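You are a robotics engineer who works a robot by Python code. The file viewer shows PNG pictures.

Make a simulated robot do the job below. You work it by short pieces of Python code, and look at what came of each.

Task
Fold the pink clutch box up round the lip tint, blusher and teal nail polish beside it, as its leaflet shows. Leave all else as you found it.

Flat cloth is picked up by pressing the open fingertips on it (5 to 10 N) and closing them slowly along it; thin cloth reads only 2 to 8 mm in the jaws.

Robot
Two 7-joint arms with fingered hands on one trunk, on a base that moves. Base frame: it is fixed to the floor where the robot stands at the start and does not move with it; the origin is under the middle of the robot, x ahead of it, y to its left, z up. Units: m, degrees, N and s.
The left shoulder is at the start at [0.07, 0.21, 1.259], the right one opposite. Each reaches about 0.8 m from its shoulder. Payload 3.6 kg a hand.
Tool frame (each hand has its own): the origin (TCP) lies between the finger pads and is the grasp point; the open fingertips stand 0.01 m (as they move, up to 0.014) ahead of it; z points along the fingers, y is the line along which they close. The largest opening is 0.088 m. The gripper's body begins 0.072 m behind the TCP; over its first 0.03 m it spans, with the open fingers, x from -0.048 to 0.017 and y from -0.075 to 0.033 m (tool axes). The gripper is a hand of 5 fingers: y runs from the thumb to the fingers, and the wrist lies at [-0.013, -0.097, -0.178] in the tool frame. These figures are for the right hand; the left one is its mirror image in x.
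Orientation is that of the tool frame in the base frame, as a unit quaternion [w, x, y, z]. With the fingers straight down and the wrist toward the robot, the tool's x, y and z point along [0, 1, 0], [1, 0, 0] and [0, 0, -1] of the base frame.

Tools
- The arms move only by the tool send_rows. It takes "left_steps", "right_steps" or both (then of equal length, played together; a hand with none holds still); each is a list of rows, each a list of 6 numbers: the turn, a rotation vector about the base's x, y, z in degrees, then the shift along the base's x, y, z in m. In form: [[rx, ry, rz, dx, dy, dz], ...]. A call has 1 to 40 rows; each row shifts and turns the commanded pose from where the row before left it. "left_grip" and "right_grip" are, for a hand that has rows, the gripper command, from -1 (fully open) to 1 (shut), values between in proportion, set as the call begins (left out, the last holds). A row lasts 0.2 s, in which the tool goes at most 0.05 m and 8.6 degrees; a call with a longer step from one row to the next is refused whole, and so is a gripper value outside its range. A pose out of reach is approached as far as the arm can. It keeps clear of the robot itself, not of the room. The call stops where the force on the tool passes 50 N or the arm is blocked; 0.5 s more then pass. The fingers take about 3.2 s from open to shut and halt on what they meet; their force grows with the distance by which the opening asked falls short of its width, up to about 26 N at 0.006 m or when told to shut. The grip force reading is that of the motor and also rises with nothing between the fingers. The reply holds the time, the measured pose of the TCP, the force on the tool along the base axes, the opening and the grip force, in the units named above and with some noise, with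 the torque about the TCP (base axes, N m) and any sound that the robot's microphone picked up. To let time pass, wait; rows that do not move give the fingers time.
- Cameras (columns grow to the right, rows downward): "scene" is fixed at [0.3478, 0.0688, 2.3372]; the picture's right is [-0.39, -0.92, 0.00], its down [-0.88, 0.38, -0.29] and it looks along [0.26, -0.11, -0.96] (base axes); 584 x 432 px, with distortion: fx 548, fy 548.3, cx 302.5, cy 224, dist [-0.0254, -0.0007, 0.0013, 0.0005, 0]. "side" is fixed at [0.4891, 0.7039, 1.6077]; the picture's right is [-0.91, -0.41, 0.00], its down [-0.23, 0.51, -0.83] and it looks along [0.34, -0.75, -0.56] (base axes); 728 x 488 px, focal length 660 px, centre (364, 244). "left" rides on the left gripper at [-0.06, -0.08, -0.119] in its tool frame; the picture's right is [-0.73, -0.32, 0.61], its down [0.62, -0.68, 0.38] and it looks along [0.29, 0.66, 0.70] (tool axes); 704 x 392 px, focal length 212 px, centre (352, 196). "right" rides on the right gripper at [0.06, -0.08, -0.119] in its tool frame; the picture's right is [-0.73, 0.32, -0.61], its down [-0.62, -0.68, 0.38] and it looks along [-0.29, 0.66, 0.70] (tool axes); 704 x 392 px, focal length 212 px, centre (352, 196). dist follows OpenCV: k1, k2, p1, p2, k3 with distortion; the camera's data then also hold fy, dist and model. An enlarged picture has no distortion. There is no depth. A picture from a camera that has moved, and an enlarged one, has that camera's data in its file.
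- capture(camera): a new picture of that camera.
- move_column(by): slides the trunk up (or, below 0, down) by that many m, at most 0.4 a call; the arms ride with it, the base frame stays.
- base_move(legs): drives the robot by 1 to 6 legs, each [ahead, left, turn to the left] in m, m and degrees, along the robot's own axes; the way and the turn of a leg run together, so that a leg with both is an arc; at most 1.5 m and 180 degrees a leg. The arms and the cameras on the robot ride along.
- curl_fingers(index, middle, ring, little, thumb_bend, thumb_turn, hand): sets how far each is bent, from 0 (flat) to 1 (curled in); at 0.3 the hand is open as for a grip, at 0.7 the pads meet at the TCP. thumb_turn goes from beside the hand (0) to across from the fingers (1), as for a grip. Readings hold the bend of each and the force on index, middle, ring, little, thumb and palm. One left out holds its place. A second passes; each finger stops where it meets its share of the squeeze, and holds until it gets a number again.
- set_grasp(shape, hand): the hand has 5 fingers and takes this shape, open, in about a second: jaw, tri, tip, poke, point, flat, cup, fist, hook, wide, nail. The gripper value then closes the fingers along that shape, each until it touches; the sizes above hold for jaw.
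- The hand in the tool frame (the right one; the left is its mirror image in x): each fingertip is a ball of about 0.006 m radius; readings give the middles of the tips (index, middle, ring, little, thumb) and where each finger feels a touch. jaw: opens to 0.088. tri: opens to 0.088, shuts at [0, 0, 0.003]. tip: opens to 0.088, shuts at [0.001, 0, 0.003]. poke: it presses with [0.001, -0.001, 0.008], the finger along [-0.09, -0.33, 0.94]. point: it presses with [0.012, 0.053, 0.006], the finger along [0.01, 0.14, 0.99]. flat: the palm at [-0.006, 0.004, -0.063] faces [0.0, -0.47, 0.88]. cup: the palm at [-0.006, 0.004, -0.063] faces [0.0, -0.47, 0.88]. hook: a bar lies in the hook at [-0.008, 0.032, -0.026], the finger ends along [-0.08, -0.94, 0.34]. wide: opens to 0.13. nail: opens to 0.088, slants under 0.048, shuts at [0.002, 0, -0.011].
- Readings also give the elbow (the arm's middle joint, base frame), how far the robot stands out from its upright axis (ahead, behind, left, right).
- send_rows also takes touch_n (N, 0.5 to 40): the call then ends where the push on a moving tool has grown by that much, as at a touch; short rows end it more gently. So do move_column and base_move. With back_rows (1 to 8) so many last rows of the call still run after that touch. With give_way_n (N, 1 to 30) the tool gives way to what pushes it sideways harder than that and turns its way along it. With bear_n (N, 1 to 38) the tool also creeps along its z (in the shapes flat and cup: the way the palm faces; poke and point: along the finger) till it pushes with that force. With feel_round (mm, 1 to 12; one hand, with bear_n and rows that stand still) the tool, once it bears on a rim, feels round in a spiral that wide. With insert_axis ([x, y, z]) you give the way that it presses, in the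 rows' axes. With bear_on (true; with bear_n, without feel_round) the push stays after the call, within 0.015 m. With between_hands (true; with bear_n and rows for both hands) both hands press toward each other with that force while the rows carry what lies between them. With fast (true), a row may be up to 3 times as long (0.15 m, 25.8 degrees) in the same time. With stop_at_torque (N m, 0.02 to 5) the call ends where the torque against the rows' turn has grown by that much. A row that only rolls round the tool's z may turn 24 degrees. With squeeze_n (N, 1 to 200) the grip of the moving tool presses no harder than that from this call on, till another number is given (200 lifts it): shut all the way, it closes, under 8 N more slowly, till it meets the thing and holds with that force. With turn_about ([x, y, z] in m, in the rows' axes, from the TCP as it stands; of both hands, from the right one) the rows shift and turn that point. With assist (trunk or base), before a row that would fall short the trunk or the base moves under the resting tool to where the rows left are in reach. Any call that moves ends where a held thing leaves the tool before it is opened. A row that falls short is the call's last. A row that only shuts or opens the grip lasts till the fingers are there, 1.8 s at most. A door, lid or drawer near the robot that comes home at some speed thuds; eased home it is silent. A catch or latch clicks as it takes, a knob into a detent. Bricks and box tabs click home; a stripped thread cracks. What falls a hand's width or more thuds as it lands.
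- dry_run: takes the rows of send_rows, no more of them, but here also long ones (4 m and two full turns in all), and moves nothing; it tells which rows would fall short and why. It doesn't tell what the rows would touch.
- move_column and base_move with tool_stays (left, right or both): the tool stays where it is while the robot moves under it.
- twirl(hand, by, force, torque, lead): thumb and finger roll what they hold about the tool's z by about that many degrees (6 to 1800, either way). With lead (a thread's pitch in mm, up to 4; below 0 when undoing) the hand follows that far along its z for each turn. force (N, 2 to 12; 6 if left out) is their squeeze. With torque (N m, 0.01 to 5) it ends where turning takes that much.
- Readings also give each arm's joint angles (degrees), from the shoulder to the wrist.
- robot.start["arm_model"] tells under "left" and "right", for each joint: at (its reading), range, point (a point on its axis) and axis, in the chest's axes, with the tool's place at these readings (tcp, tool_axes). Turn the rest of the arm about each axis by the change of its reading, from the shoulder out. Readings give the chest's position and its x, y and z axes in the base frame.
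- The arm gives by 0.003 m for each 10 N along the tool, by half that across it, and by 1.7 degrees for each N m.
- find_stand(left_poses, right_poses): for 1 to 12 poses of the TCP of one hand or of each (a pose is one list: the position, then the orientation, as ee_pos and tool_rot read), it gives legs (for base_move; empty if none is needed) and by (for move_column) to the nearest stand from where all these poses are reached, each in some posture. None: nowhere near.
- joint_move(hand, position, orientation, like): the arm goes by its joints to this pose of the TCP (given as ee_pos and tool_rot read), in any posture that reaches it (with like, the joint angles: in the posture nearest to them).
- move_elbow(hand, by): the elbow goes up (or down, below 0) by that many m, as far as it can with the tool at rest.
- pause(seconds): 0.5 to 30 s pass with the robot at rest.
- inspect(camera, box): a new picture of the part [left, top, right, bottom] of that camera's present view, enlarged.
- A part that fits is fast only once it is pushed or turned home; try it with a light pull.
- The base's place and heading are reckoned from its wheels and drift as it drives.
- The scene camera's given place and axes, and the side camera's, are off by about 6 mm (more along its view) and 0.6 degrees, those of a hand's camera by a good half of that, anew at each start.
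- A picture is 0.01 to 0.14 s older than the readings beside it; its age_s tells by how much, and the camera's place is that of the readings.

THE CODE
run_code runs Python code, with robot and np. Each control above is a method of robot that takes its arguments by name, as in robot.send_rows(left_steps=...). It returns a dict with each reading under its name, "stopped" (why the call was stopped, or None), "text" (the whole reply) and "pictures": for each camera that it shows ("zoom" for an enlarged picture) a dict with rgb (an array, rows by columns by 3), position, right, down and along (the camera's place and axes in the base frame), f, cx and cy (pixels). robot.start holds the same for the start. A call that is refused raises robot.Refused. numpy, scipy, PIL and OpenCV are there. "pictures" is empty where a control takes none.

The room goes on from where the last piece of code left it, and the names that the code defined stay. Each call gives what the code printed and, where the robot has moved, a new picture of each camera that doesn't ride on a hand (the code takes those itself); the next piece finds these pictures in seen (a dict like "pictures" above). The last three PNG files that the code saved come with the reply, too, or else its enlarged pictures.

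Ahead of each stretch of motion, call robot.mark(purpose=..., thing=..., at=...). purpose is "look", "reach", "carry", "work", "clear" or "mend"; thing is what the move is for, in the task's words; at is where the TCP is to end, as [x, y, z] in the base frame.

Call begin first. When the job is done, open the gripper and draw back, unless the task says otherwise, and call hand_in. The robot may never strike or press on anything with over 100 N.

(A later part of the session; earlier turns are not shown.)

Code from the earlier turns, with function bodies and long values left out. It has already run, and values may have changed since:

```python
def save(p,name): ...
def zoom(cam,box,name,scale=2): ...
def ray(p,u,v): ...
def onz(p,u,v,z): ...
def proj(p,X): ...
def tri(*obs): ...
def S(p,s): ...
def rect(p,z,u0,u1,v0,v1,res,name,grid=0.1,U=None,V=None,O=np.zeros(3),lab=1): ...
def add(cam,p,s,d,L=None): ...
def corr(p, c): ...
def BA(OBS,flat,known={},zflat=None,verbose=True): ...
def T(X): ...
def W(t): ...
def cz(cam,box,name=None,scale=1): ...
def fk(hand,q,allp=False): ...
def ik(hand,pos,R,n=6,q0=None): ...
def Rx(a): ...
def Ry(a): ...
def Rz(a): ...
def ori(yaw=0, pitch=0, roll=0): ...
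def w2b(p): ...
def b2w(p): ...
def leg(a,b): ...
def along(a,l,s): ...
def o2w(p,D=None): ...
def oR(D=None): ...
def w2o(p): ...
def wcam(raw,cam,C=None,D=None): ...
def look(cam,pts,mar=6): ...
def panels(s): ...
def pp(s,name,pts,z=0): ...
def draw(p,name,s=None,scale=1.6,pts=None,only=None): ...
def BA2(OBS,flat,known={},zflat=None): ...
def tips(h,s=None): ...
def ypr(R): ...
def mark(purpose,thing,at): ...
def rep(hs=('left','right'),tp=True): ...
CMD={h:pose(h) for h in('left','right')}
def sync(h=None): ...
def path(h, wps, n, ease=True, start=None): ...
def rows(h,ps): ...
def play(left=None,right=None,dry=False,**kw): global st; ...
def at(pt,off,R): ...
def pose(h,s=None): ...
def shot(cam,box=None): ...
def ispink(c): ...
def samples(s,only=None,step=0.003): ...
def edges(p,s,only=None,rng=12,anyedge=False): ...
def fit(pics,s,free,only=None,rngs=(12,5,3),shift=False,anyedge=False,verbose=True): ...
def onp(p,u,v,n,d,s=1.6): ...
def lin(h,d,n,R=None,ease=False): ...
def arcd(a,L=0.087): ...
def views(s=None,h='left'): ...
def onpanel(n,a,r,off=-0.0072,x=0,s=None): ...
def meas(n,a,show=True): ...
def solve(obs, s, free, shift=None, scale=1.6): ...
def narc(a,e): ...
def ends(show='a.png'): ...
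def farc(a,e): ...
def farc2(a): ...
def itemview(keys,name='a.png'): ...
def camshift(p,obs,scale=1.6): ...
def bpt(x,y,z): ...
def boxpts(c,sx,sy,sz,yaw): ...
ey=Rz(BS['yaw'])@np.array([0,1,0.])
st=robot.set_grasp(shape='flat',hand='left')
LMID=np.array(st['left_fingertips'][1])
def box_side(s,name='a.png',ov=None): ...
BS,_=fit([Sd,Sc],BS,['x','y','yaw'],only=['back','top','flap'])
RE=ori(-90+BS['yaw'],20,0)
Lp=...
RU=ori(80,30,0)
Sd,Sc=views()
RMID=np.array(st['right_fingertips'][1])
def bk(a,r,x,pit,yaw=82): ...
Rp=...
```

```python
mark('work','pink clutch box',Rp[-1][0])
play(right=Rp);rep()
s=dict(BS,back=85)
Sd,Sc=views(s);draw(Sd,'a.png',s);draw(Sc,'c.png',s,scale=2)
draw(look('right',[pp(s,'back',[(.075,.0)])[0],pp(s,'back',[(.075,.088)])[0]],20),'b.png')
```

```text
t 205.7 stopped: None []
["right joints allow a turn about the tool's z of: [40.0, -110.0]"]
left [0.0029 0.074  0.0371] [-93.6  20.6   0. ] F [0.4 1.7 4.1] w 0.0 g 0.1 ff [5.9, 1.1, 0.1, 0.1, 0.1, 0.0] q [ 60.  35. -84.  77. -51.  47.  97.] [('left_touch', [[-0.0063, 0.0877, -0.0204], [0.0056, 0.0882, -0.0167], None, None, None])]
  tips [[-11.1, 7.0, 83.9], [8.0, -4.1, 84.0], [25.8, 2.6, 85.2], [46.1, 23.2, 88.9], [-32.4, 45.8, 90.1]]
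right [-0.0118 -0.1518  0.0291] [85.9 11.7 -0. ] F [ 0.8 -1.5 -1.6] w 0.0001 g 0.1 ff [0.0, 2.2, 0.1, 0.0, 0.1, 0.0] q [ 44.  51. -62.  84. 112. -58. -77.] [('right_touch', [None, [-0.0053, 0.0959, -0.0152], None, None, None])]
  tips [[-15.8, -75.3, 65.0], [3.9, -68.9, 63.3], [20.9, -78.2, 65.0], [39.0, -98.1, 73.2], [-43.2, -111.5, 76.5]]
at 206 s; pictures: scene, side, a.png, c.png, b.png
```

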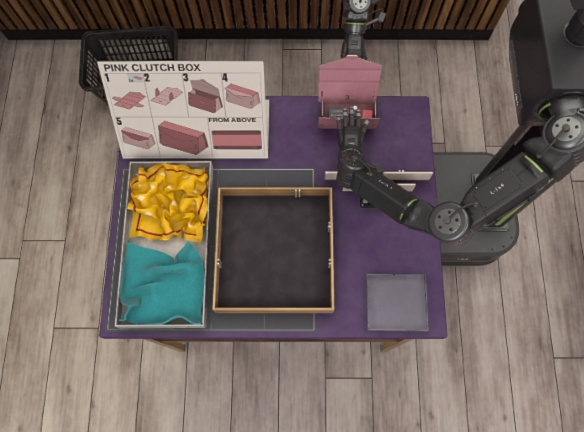

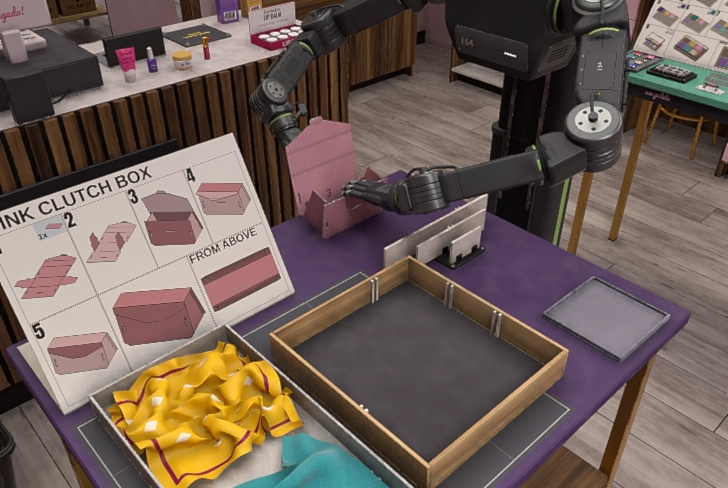

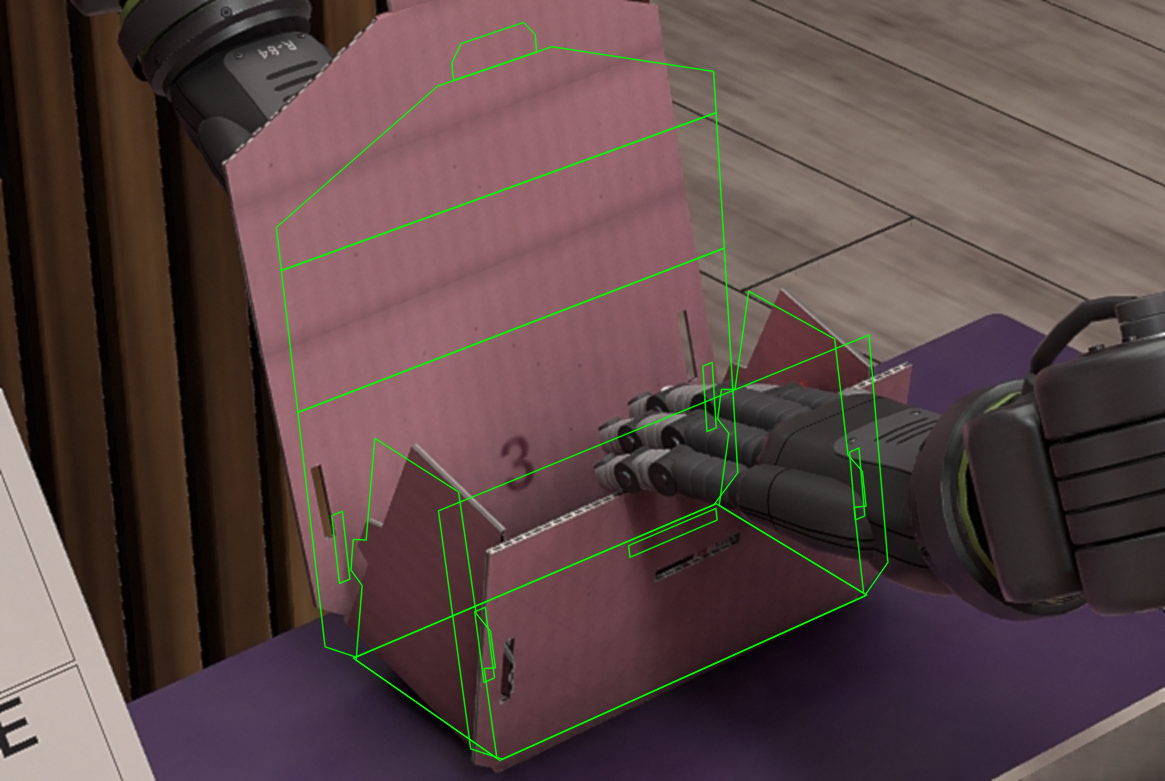

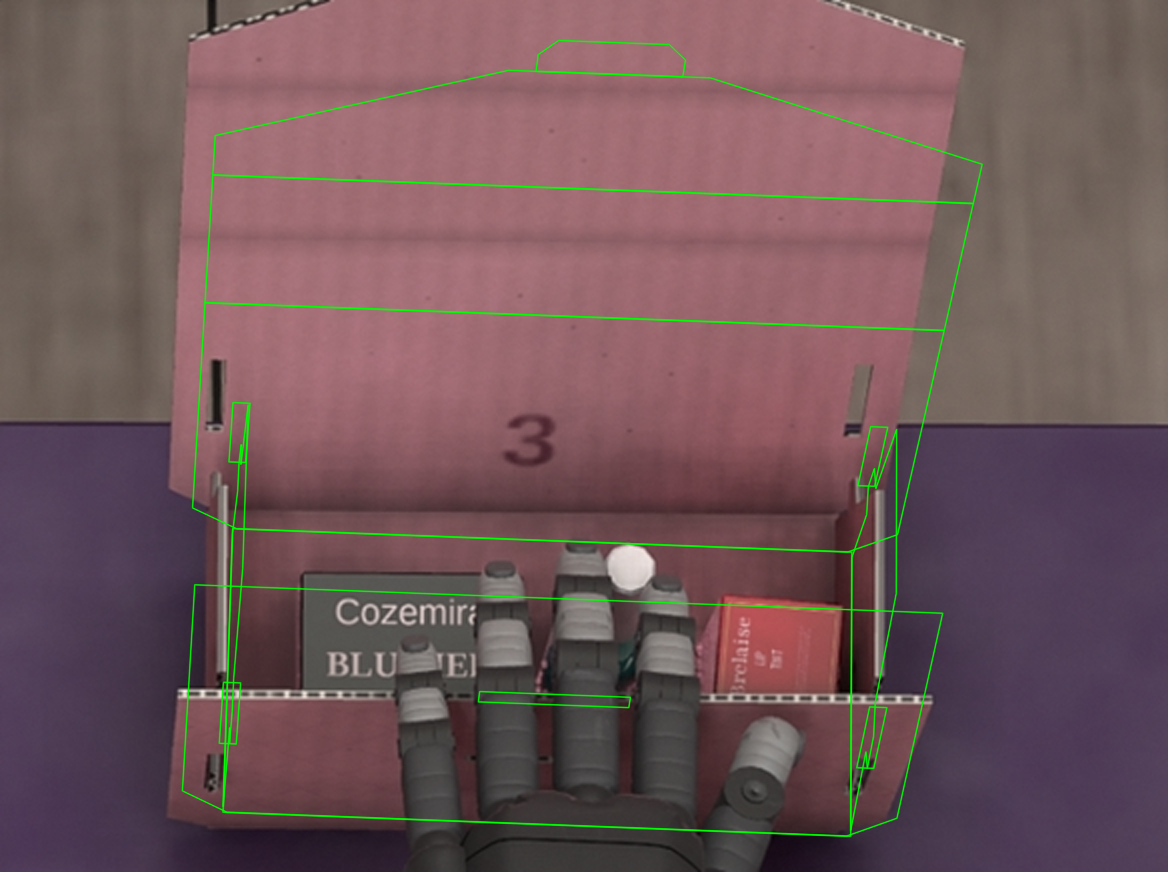

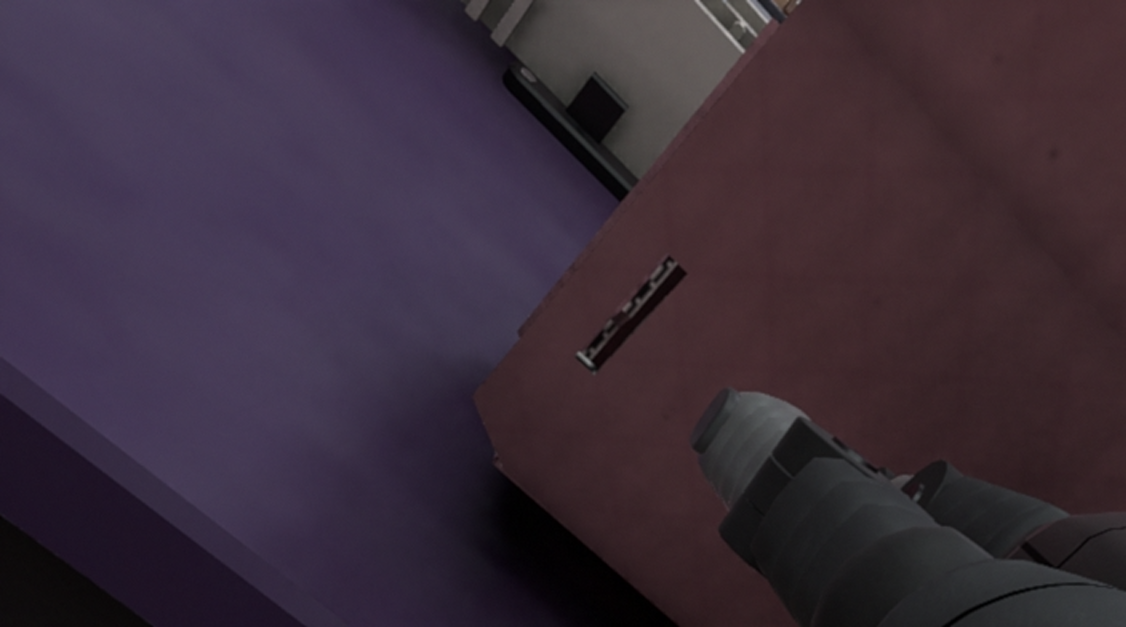

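```python
_p0=panels
def panels(s):
    out=_p0(s);t=s.get('tilt',0)
    if t==0: return out
    c=out['front'][0] if t>0 else out['back'][0];G=Rz(s['yaw']);M=G@Rx(-t)@G.T
    return {n:(c+M@(o-c),M@R,a,b) for n,(o,R,a,b) in out.items()}
s=dict(BS,back=70,tilt=12)
k=1.6/2
s=solve([(Sd,'far',(.021,.087),415,445),(Sd,'front',(.085,.0875),488,551),(Sd,'front',(-.085,.0875),911,364),(Sd,'near',(-.021,.087),781,290),(Sd,'flap',(-.085,.014),224,162),(Sd,'front',(.074,0),498,770),
(Sc,'front',(.085,.0875),178*k,693*k),(Sc,'front',(-.085,.0875),933*k,699*k),(Sc,'flap',(-.085,.014),190*k,38*k),(Sc,'flap',(.085,.014),965*k,43*k),(Sc,'far',(.021,.087),224*k,486*k),(Sc,'near',(-.021,.087),880*k,490*k)],s,['x','y','yaw','tilt','back'])
draw(Sd,'a.png',s)
draw(look('left',[bpt(-.09,-.04,0.1),bpt(.0,.05,0),bpt(-.09,.05,0),bpt(0,-.04,0.1)],10),'b.png')
draw(look('side',[bpt(-.05,0,0.1),bpt(.03,0,0.06)],10),'c.png')
o,R_=panels(s)['back'][:2];print('right tip on wall',R_.T@(tips('right')[1]-o),'hinge',o)
```

```text
{'x': 0.015, 'y': -0.0186, 'yaw': -1.436, 'tilt': 15.651, 'back': 61.6302} [] res 3.2
right tip on wall [ 0.0098  0.0444 -0.0058] hinge [ 0.0141 -0.0538  0.0213]
at 206 s; pictures: a.png, b.png, c.png
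```

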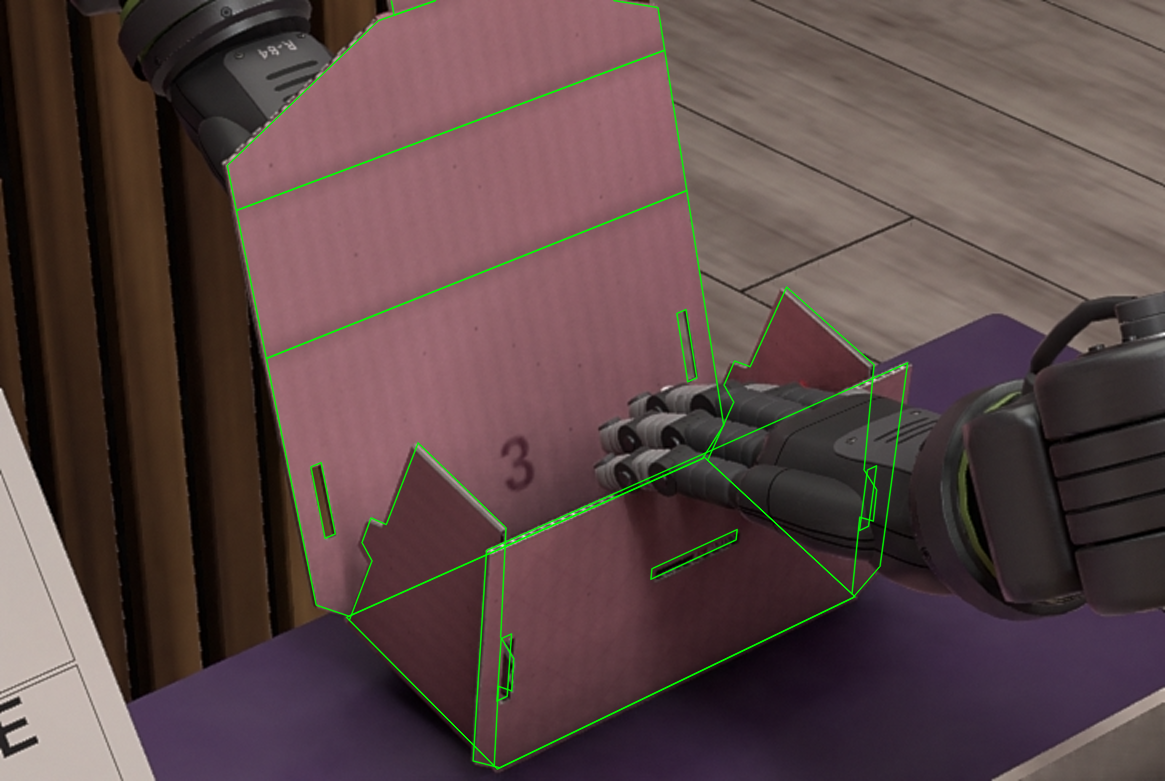

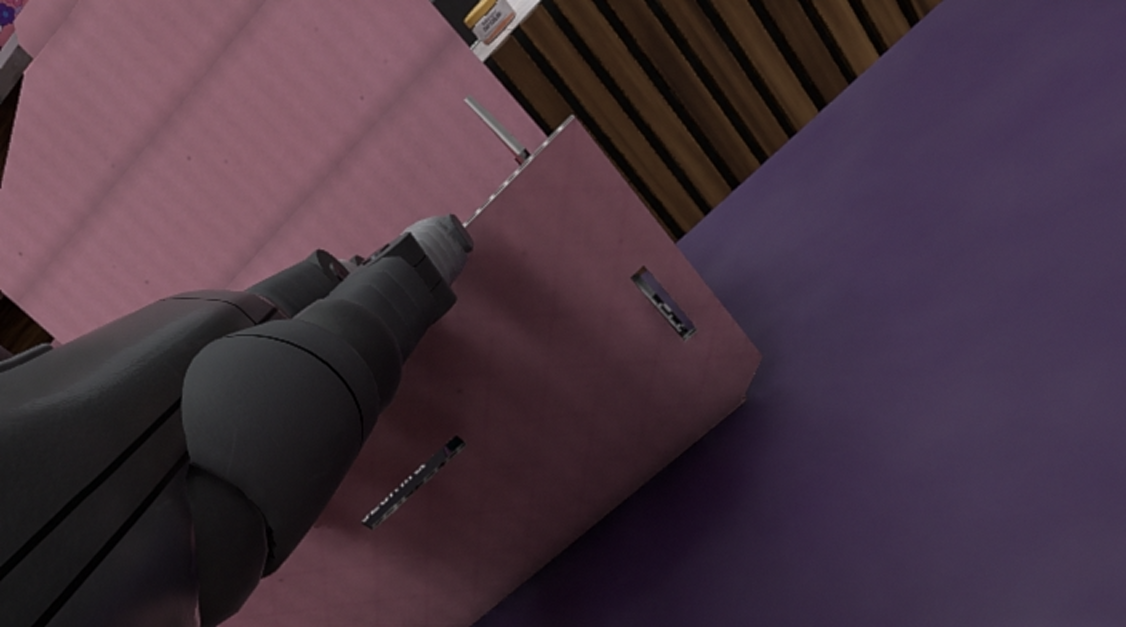

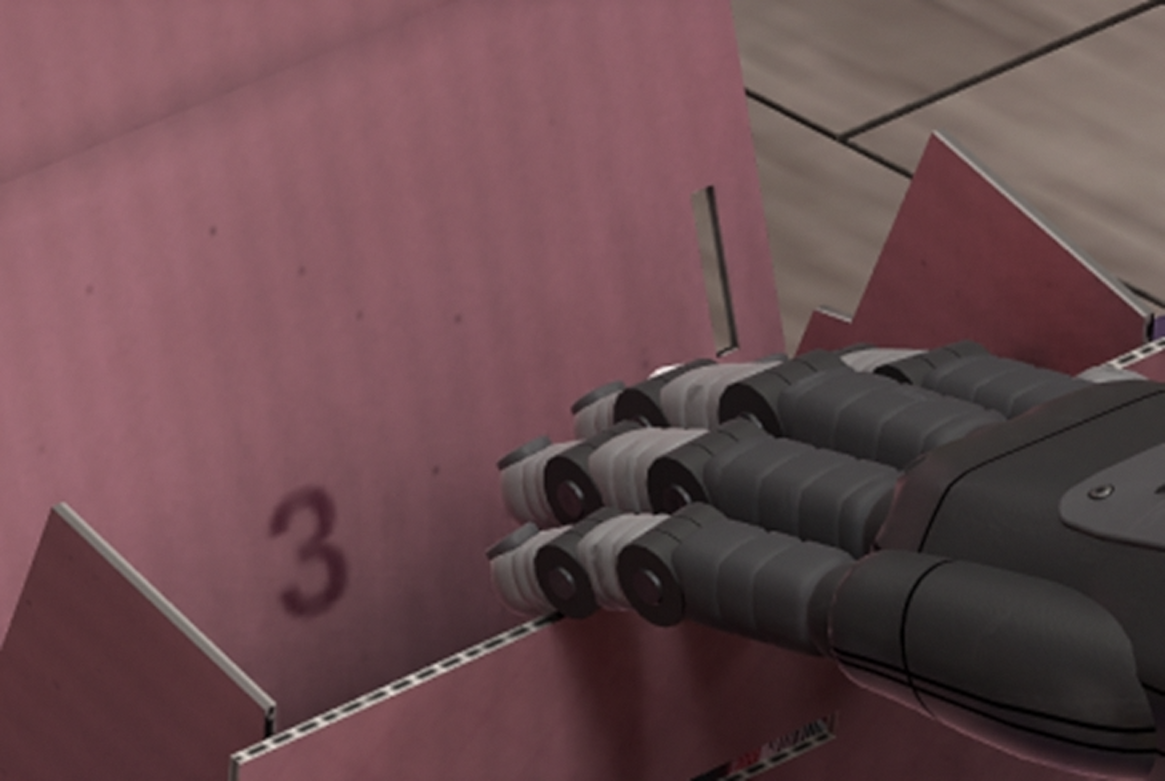

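```python
sync();S0=dict(s)
def wallpt(t,b): return pp(dict(S0,tilt=t,back=b),'back',[(0.0098,0.0444)],-0.0058)[0]
w0=wallpt(S0['tilt'],S0['back']);p,R_=CMD['right']
fs=np.linspace(0,1,13)[1:]
Rp=[(p+wallpt(S0['tilt']*(1-f),S0['back']+2*f)-w0-[0,0,0.001*f],R_) for f in fs]
Lp=lin('left',[0,0,0.019],7);Lp+=Lp[-1:]*5
mark('mend','pink clutch box',Rp[-1][0])
play(Lp,Rp);rep()
s=dict(S0,tilt=0,back=64)
Sd,Sc=views(s);draw(Sd,'a.png',s);draw(Sc,'c.png',s,scale=2)
```

```text
t 209.2 stopped: None []
["left joints allow a turn about the tool's z of: [70.0, -30.0]", "right joints allow a turn about the tool's z of: [40.0, -100.0]"]
left [0.004  0.075  0.0547] [-93.6  19.9   0. ] F [0.3 0.1 0. ] w 0.0 g 0.0 ff [0.0, 0.0, 0.0, 0.0, 0.0, 0.0] q [ 62.  36. -85.  80. -52.  46. 100.] []
  tips [[-9.8, 6.5, 100.7], [8.2, -3.7, 99.8], [26.8, 3.1, 102.0], [46.5, 22.1, 105.0], [-31.4, 46.3, 107.3]]
right [-0.011  -0.1643  0.003 ] [86.  11.7  0.1] F [-0.4  0.7  0.2] w 0.0001 g 0.1 ff [0.0, 0.4, 0.0, 0.0, 0.0, 0.0] q [ 42.  50. -61.  80. 113. -59. -82.] [('right_touch', [None, [-0.0052, 0.0916, -0.0213], None, None, None])]
  tips [[-14.9, -87.9, 39.0], [4.8, -81.6, 37.2], [21.8, -90.8, 38.9], [39.9, -110.8, 47.1], [-42.3, -124.2, 50.5]]
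at 209 s; pictures: scene, side, a.png, c.png
```

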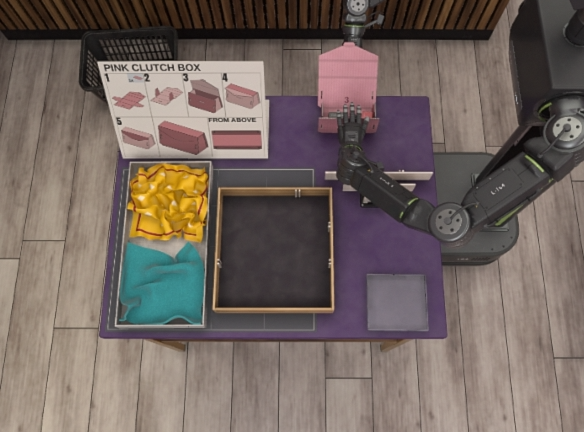

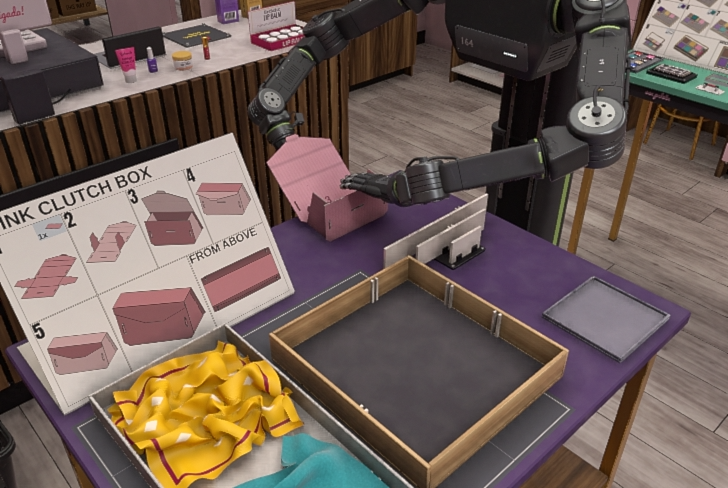

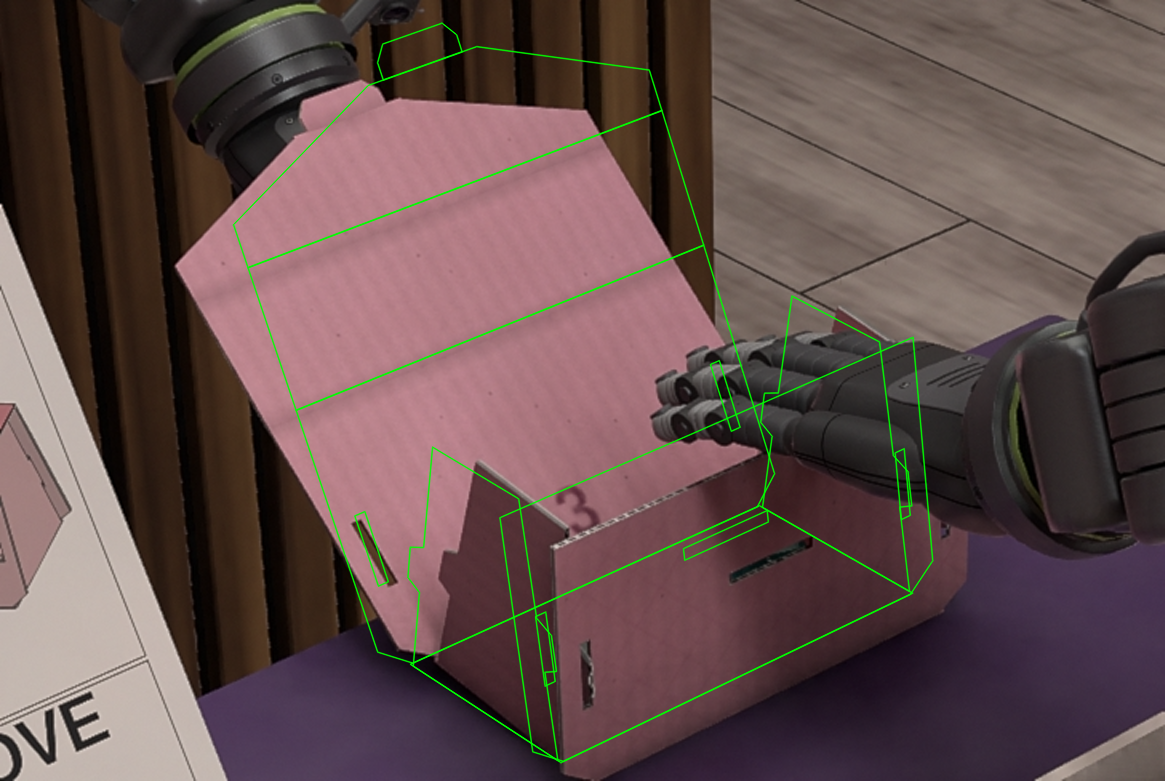

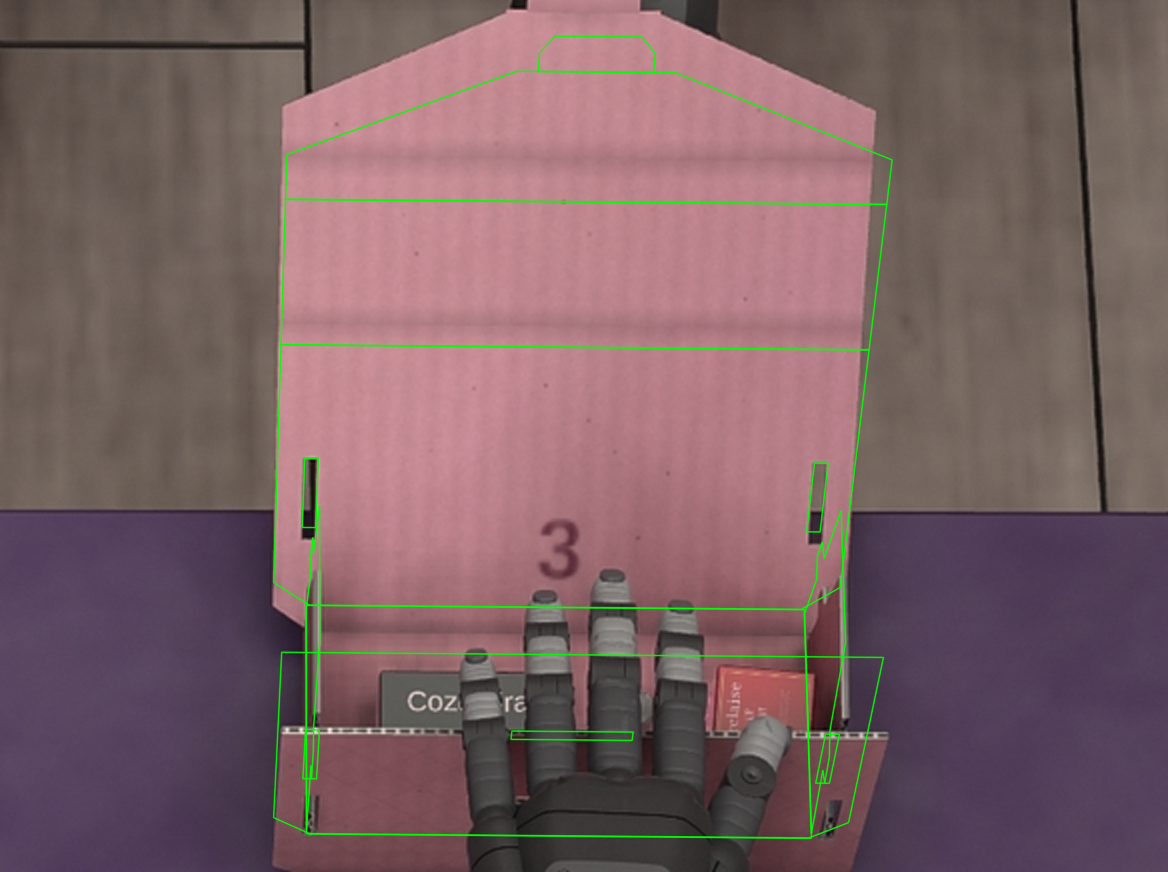

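```python
s=solve([(Sd,'far',(.021,.087),477,462),(Sd,'front',(.085,.0875),553,546),(Sd,'near',(-.021,.087),838,307),(Sd,'flap',(-.085,.014),175,266),(Sd,'flap',(.085,.014),587,110),(Sd,'front',(.074,0),594,780),
(Sc,'front',(.085,.0875),281*k,730*k),(Sc,'front',(-.085,.0875),888*k,736*k),(Sc,'flap',(-.085,.014),283*k,105*k),(Sc,'flap',(.085,.014),876*k,111*k),(Sc,'far',(.021,.087),319*k,570*k),(Sc,'near',(-.021,.087),842*k,573*k)],dict(S0,tilt=6,back=42),['x','y','yaw','tilt','back'])
S1=dict(s);draw(Sd,'a.png',s)
o,R_=panels(s)['back'][:2];print('right tip on wall',R_.T@(tips('right')[1]-o),'hinge',o)
print('front top',pp(s,'front',[(0,0.0875),(0,0.06),(0,0)]))
```

```text
{'x': 0.0156, 'y': -0.005, 'yaw': -1.3292, 'tilt': 7.0321, 'back': 34.1801} [] res 2.4
right tip on wall [ 0.0091  0.0475 -0.0055] hinge [ 0.0148 -0.0425  0.0101]
front top [[0.0165 0.031  0.0882]
 [0.0165 0.0316 0.0607]
 [0.0165 0.033  0.0008]]
at 209 s; pictures: a.png
```

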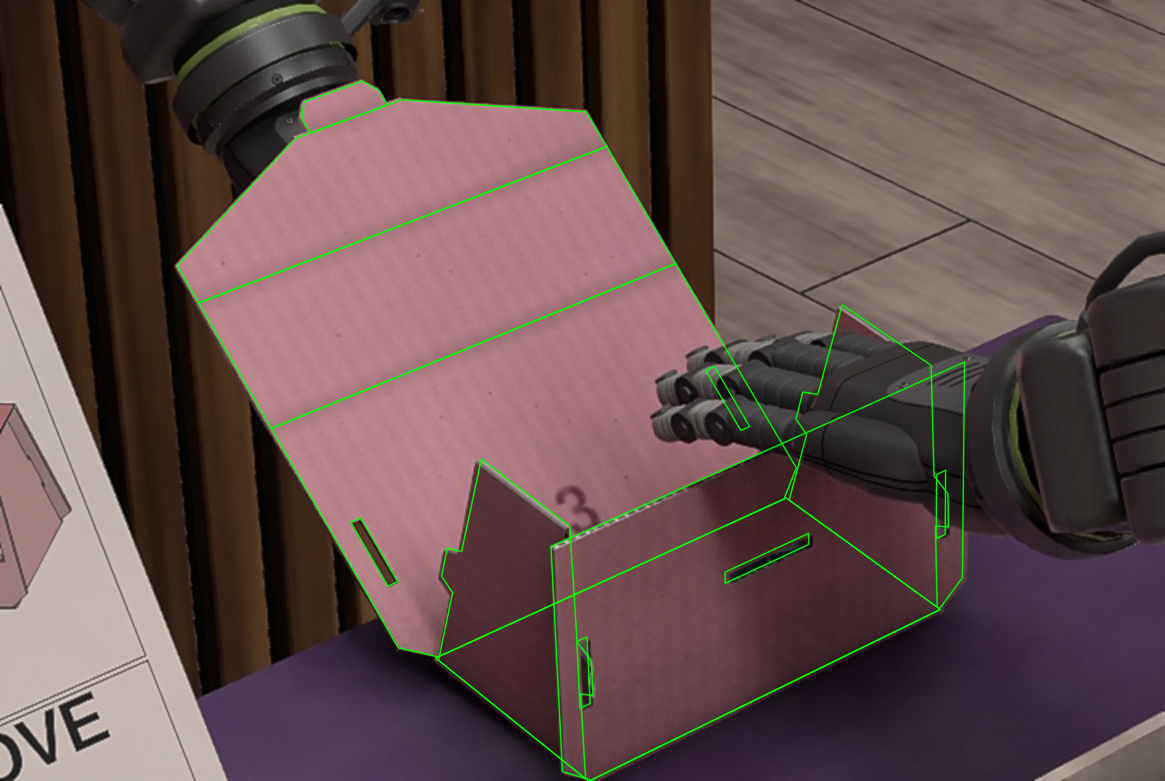

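```python
print(S1, BS)
rep(['left','right'])
```

```text
{'x': np.float64(0.015631338561715006), 'y': np.float64(-0.005039633595409418), 'yaw': np.float64(-1.3291618586118616), 'far': 90.5, 'near': 90.4, 'front': 98.3, 'back': np.float64(34.18013148829439), 'top': 0, 'flap': 0, 'tongue': 0, 'tilt': np.float64(7.032120786463931)} {'x': 0.0102, 'y': -0.0191, 'yaw': np.float64(-3.315733628304788), 'far': 90.5, 'near': 90.4, 'front': 98.3, 'back': 0, 'top': 0, 'flap': 0, 'tongue': 0}
t 209.2 stopped: None []
["left joints allow a turn about the tool's z of: [70.0, -30.0]", "right joints allow a turn about the tool's z of: [40.0, -100.0]"]
left [0.004  0.075  0.0547] [-93.6  19.9   0. ] F [0.3 0.1 0. ] w 0.0 g 0.0 ff [0.0, 0.0, 0.0, 0.0, 0.0, 0.0] q [ 62.  36. -85.  80. -52.  46. 100.] []
  tips [[-9.8, 6.5, 100.7], [8.2, -3.7, 99.8], [26.8, 3.1, 102.0], [46.5, 22.1, 105.0], [-31.4, 46.3, 107.3]]
right [-0.011  -0.1643  0.003 ] [86.  11.7  0.1] F [-0.4  0.7  0.2] w 0.0001 g 0.1 ff [0.0, 0.4, 0.0, 0.0, 0.0, 0.0] q [ 42.  50. -61.  80. 113. -59. -82.] [('right_touch', [None, [-0.0052, 0.0916, -0.0213], None, None, None])]
  tips [[-14.9, -87.9, 39.0], [4.8, -81.6, 37.2], [21.8, -90.8, 38.9], [39.9, -110.8, 47.1], [-42.3, -124.2, 50.5]]
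at 209 s; pictures: none, as the robot has not moved
```

```python
A,B=views(S1)
draw(A,'a.png',S1);draw(B,'b.png',S1)
C=shot('side');draw(C,'c.png')
```

```text
at 209 s; pictures: a.png, b.png, c.png
```

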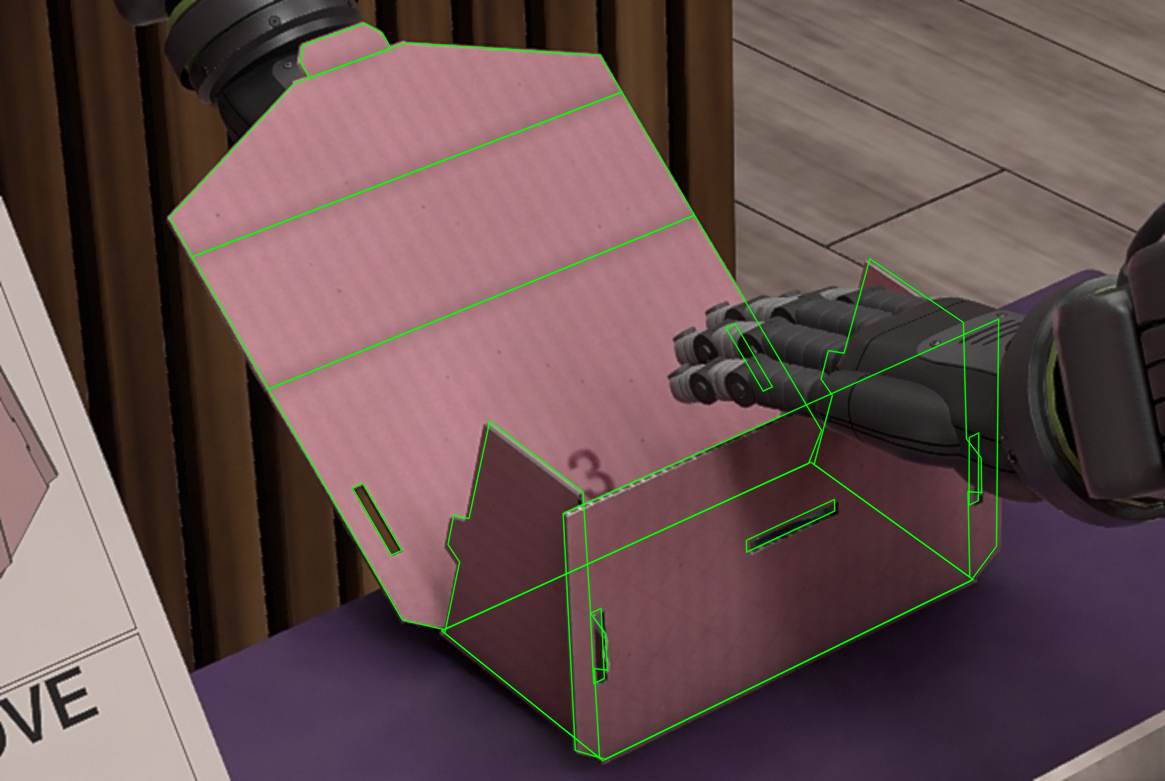

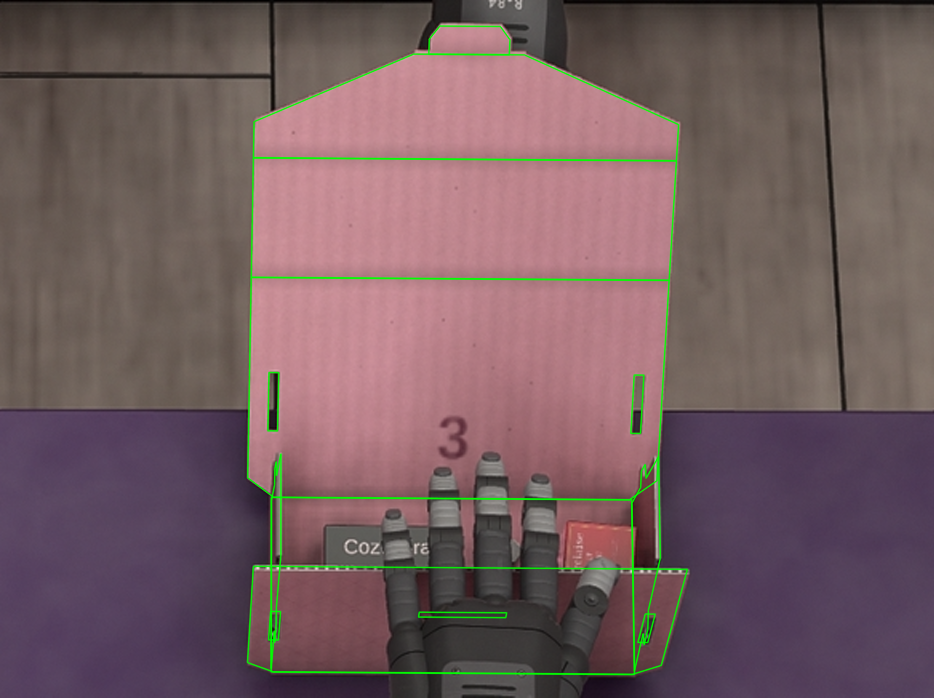

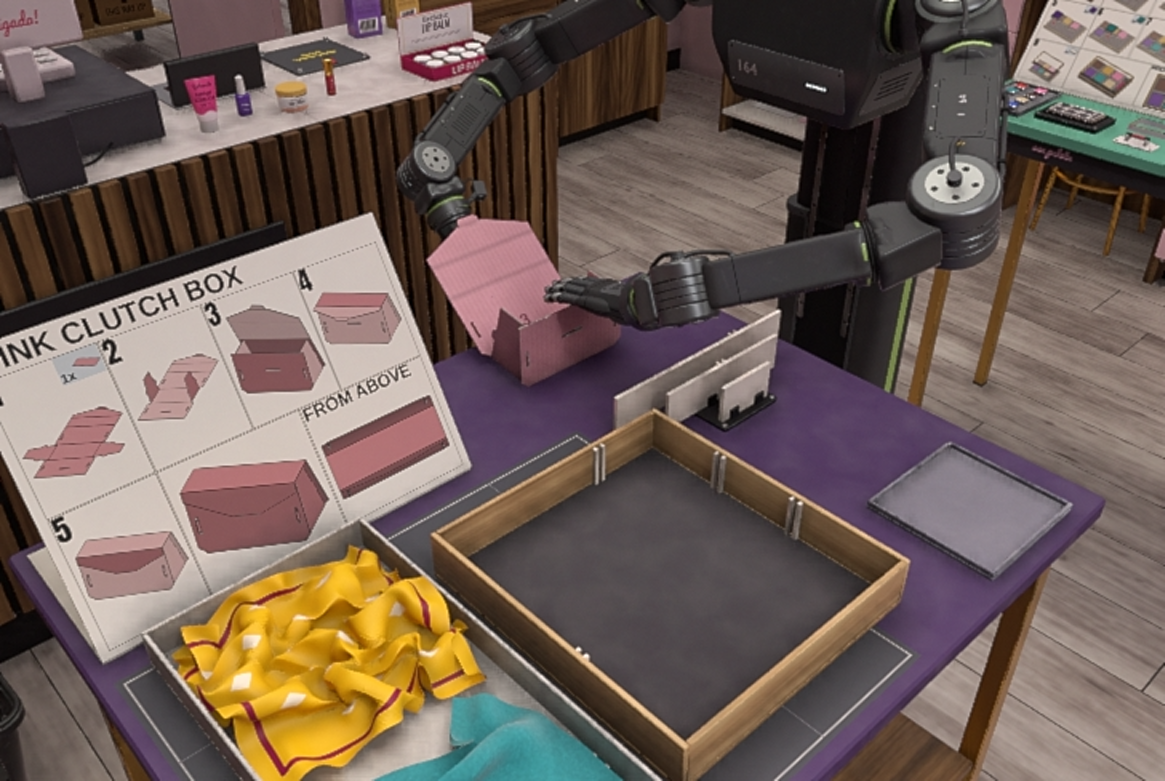

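```python
BS=dict(S1,tilt=0)
sync()
RL=ori(-92,10,0)
def fr(r,x=-0.008,off=-0.0072,a=None,R=None):
    return at(onpanel('front',BS['front'] if a is None else a,r,off,x),LMID,RL if R is None else R)
print(onpanel('front',98.3,0.058,-0.0072,-0.008), onpanel('front',98.3,0.058,-0.0072,-0.008,S1), onpanel('back',50,0.046,-0.0075,0.008), LMID, st['left_fingertips'][1], st['right_fingertips'][1])
L=path('left',[at((0.008,0.035,0.103),LMID,ori(-93,16,0)),at((0.008,0.053,0.085),LMID,ori(-92,12,0)),at((0.008,0.045,0.061),LMID,RL)],8)
play(left=L,dry=True)
mark('mend','pink clutch box front wall',L[-1][0])
play(left=L);rep()
A,B=views(S1);draw(A,'a.png',S1,pts=tips('left'));draw(B,'b.png',S1)
```

```text
[0.0085 0.0319 0.0592] [0.0087 0.039  0.0589] [ 0.0059 -0.0781  0.0312] [ 0.0085  0.0871 -0.0147] [0.0092, 0.089, -0.0156] [-0.0098, 0.0889, -0.0165]
every row is in reach
left fingertips at the last pose, as now bent (base frame): [[0.937, -0.349, 0.925], [0.952, -0.335, 0.922], [0.952, -0.315, 0.925], [0.942, -0.29, 0.933], [0.893, -0.356, 0.938]]
t 211.3 stopped: None []
["left joints allow a turn about the tool's z of: [80.0, -30.0]"]
left [0.0018 0.1282 0.0301] [-92.   10.1  -0.1] F [ 0.3 -0.1  0.2] w 0.0 g 0.1 ff [0.1, 0.0, 0.0, 0.0, 0.1, 0.0] q [ 65.  41. -91.  82. -59.  46. 106.] []
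  tips [[-10.2, 52.4, 63.6], [8.1, 43.0, 61.0], [26.5, 49.9, 64.5], [45.1, 69.6, 72.0], [-32.9, 89.9, 76.7]]
right [-0.0111 -0.1644  0.0032] [86.  11.7  0.1] F [-0.5 -0.1 -0.2] w 0.0001 g 0.0 ff [0.0, 0.3, 0.0, 0.0, 0.1, 0.1] q [ 42.  50. -61.  80. 113. -59. -82.] [('right_touch', [None, [-0.0056, 0.092, -0.0208], None, None, None])]
  tips [[-15.0, -87.9, 39.2], [4.1, -82.1, 35.7], [21.7, -90.8, 39.1], [39.8, -110.8, 47.3], [-42.4, -124.2, 50.7]]
at 211 s; pictures: scene, side, a.png, b.png
```

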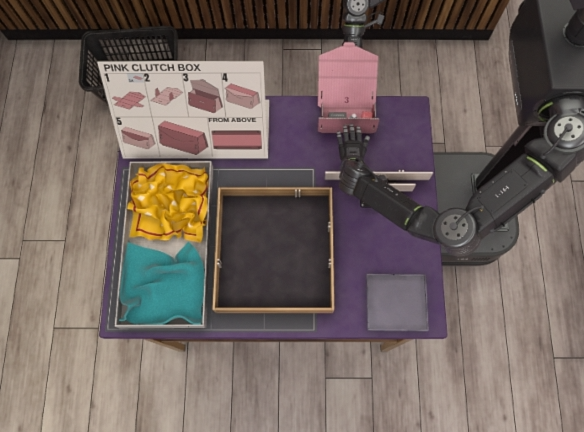

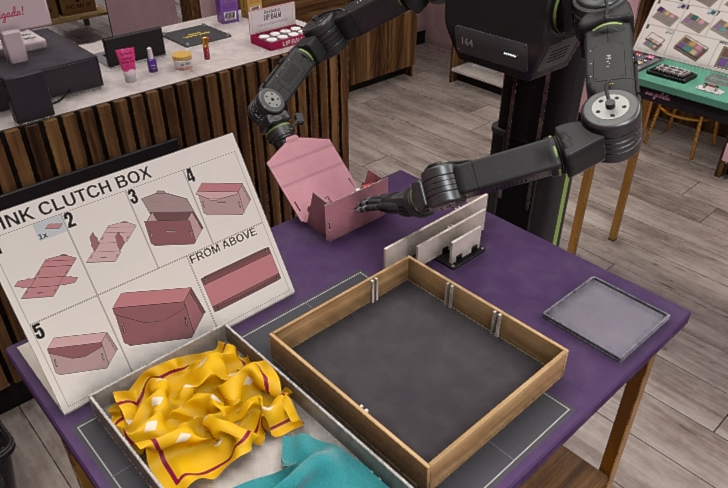

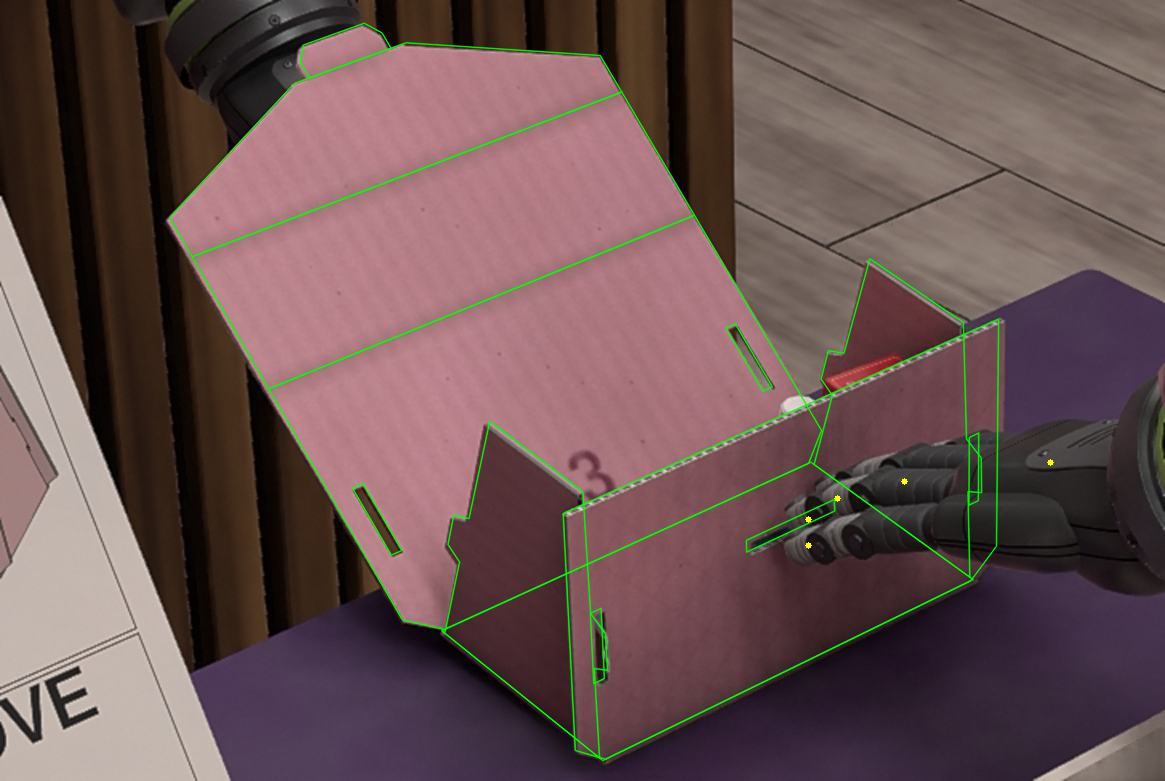

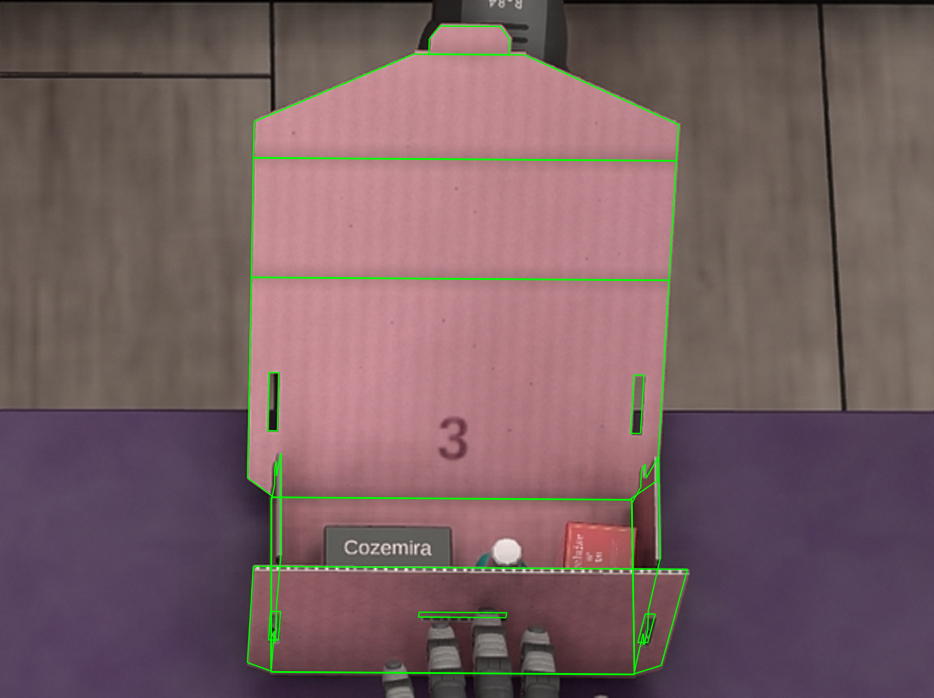

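```python
LMID=np.array([0.009,0.0885,-0.0155])
L=path('left',[fr(0.058)],4);L=L+[L[-1]]*8
Rr=path('right',[bk(48,0.0455,-0.008,11.7,86)],4,ease=False)
Rr=Rr+path('right',[bk(a,r,-0.008,p,86) for a,r,p in[(60,0.0437,11),(71,0.0422,10.5),(82,0.0407,10)]],8,start=Rr[-1])
play(left=L,right=Rr,dry=True)
mark('work','pink clutch box back wall',Rr[-1][0])
play(left=L,right=Rr);rep()
S2=dict(BS,back=82)
A,B=views(S2);draw(A,'a.png',S2,pts=tips('left'));draw(B,'b.png',S2)
```

```text
every row is in reach
left fingertips at the last pose, as now bent (base frame): [[0.948, -0.353, 0.922], [0.963, -0.339, 0.92], [0.963, -0.32, 0.922], [0.952, -0.294, 0.929], [0.904, -0.361, 0.935]]
right fingertips at the last pose, as now bent (base frame): [[1.044, -0.397, 0.902], [1.045, -0.377, 0.898], [1.059, -0.363, 0.902], [1.084, -0.354, 0.911], [1.066, -0.435, 0.914]]
t 214.1 stopped: None []
["left joints allow a turn about the tool's z of: [80.0, -20.0]", "right joints allow a turn about the tool's z of: [40.0, -110.0]"]
left [0.0026 0.1161 0.0294] [-91.9  10.1  -0.1] F [0.9 2.6 0.9] w 0.0 g 0.0 ff [0.0, 2.0, 0.0, 0.0, 0.0, 0.1] q [ 66.  40. -91.  82. -60.  45. 107.] [('left_touch', [None, [0.0102, 0.0958, -0.0167], None, None, None])]
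  tips [[-9.2, 40.3, 62.9], [8.6, 31.0, 62.0], [27.5, 37.9, 63.8], [46.1, 57.7, 71.3], [-32.0, 77.8, 76.0]]
right [-0.0079 -0.1398  0.0075] [85.8 10.3  0.2] F [-0.7 -2.4 -0.8] w 0.0001 g 0.1 ff [0.0, 2.0, 0.0, 0.0, 0.0, 0.0] q [ 44.  48. -63.  82. 109. -57. -76.] [('right_touch', [None, [-0.0052, 0.097, -0.015], None, None, None])]
  tips [[-11.6, -62.5, 41.6], [7.3, -55.9, 39.5], [25.1, -65.4, 41.4], [43.2, -85.2, 50.0], [-39.0, -98.4, 54.0]]
at 214 s; pictures: scene, side, a.png, b.png
```

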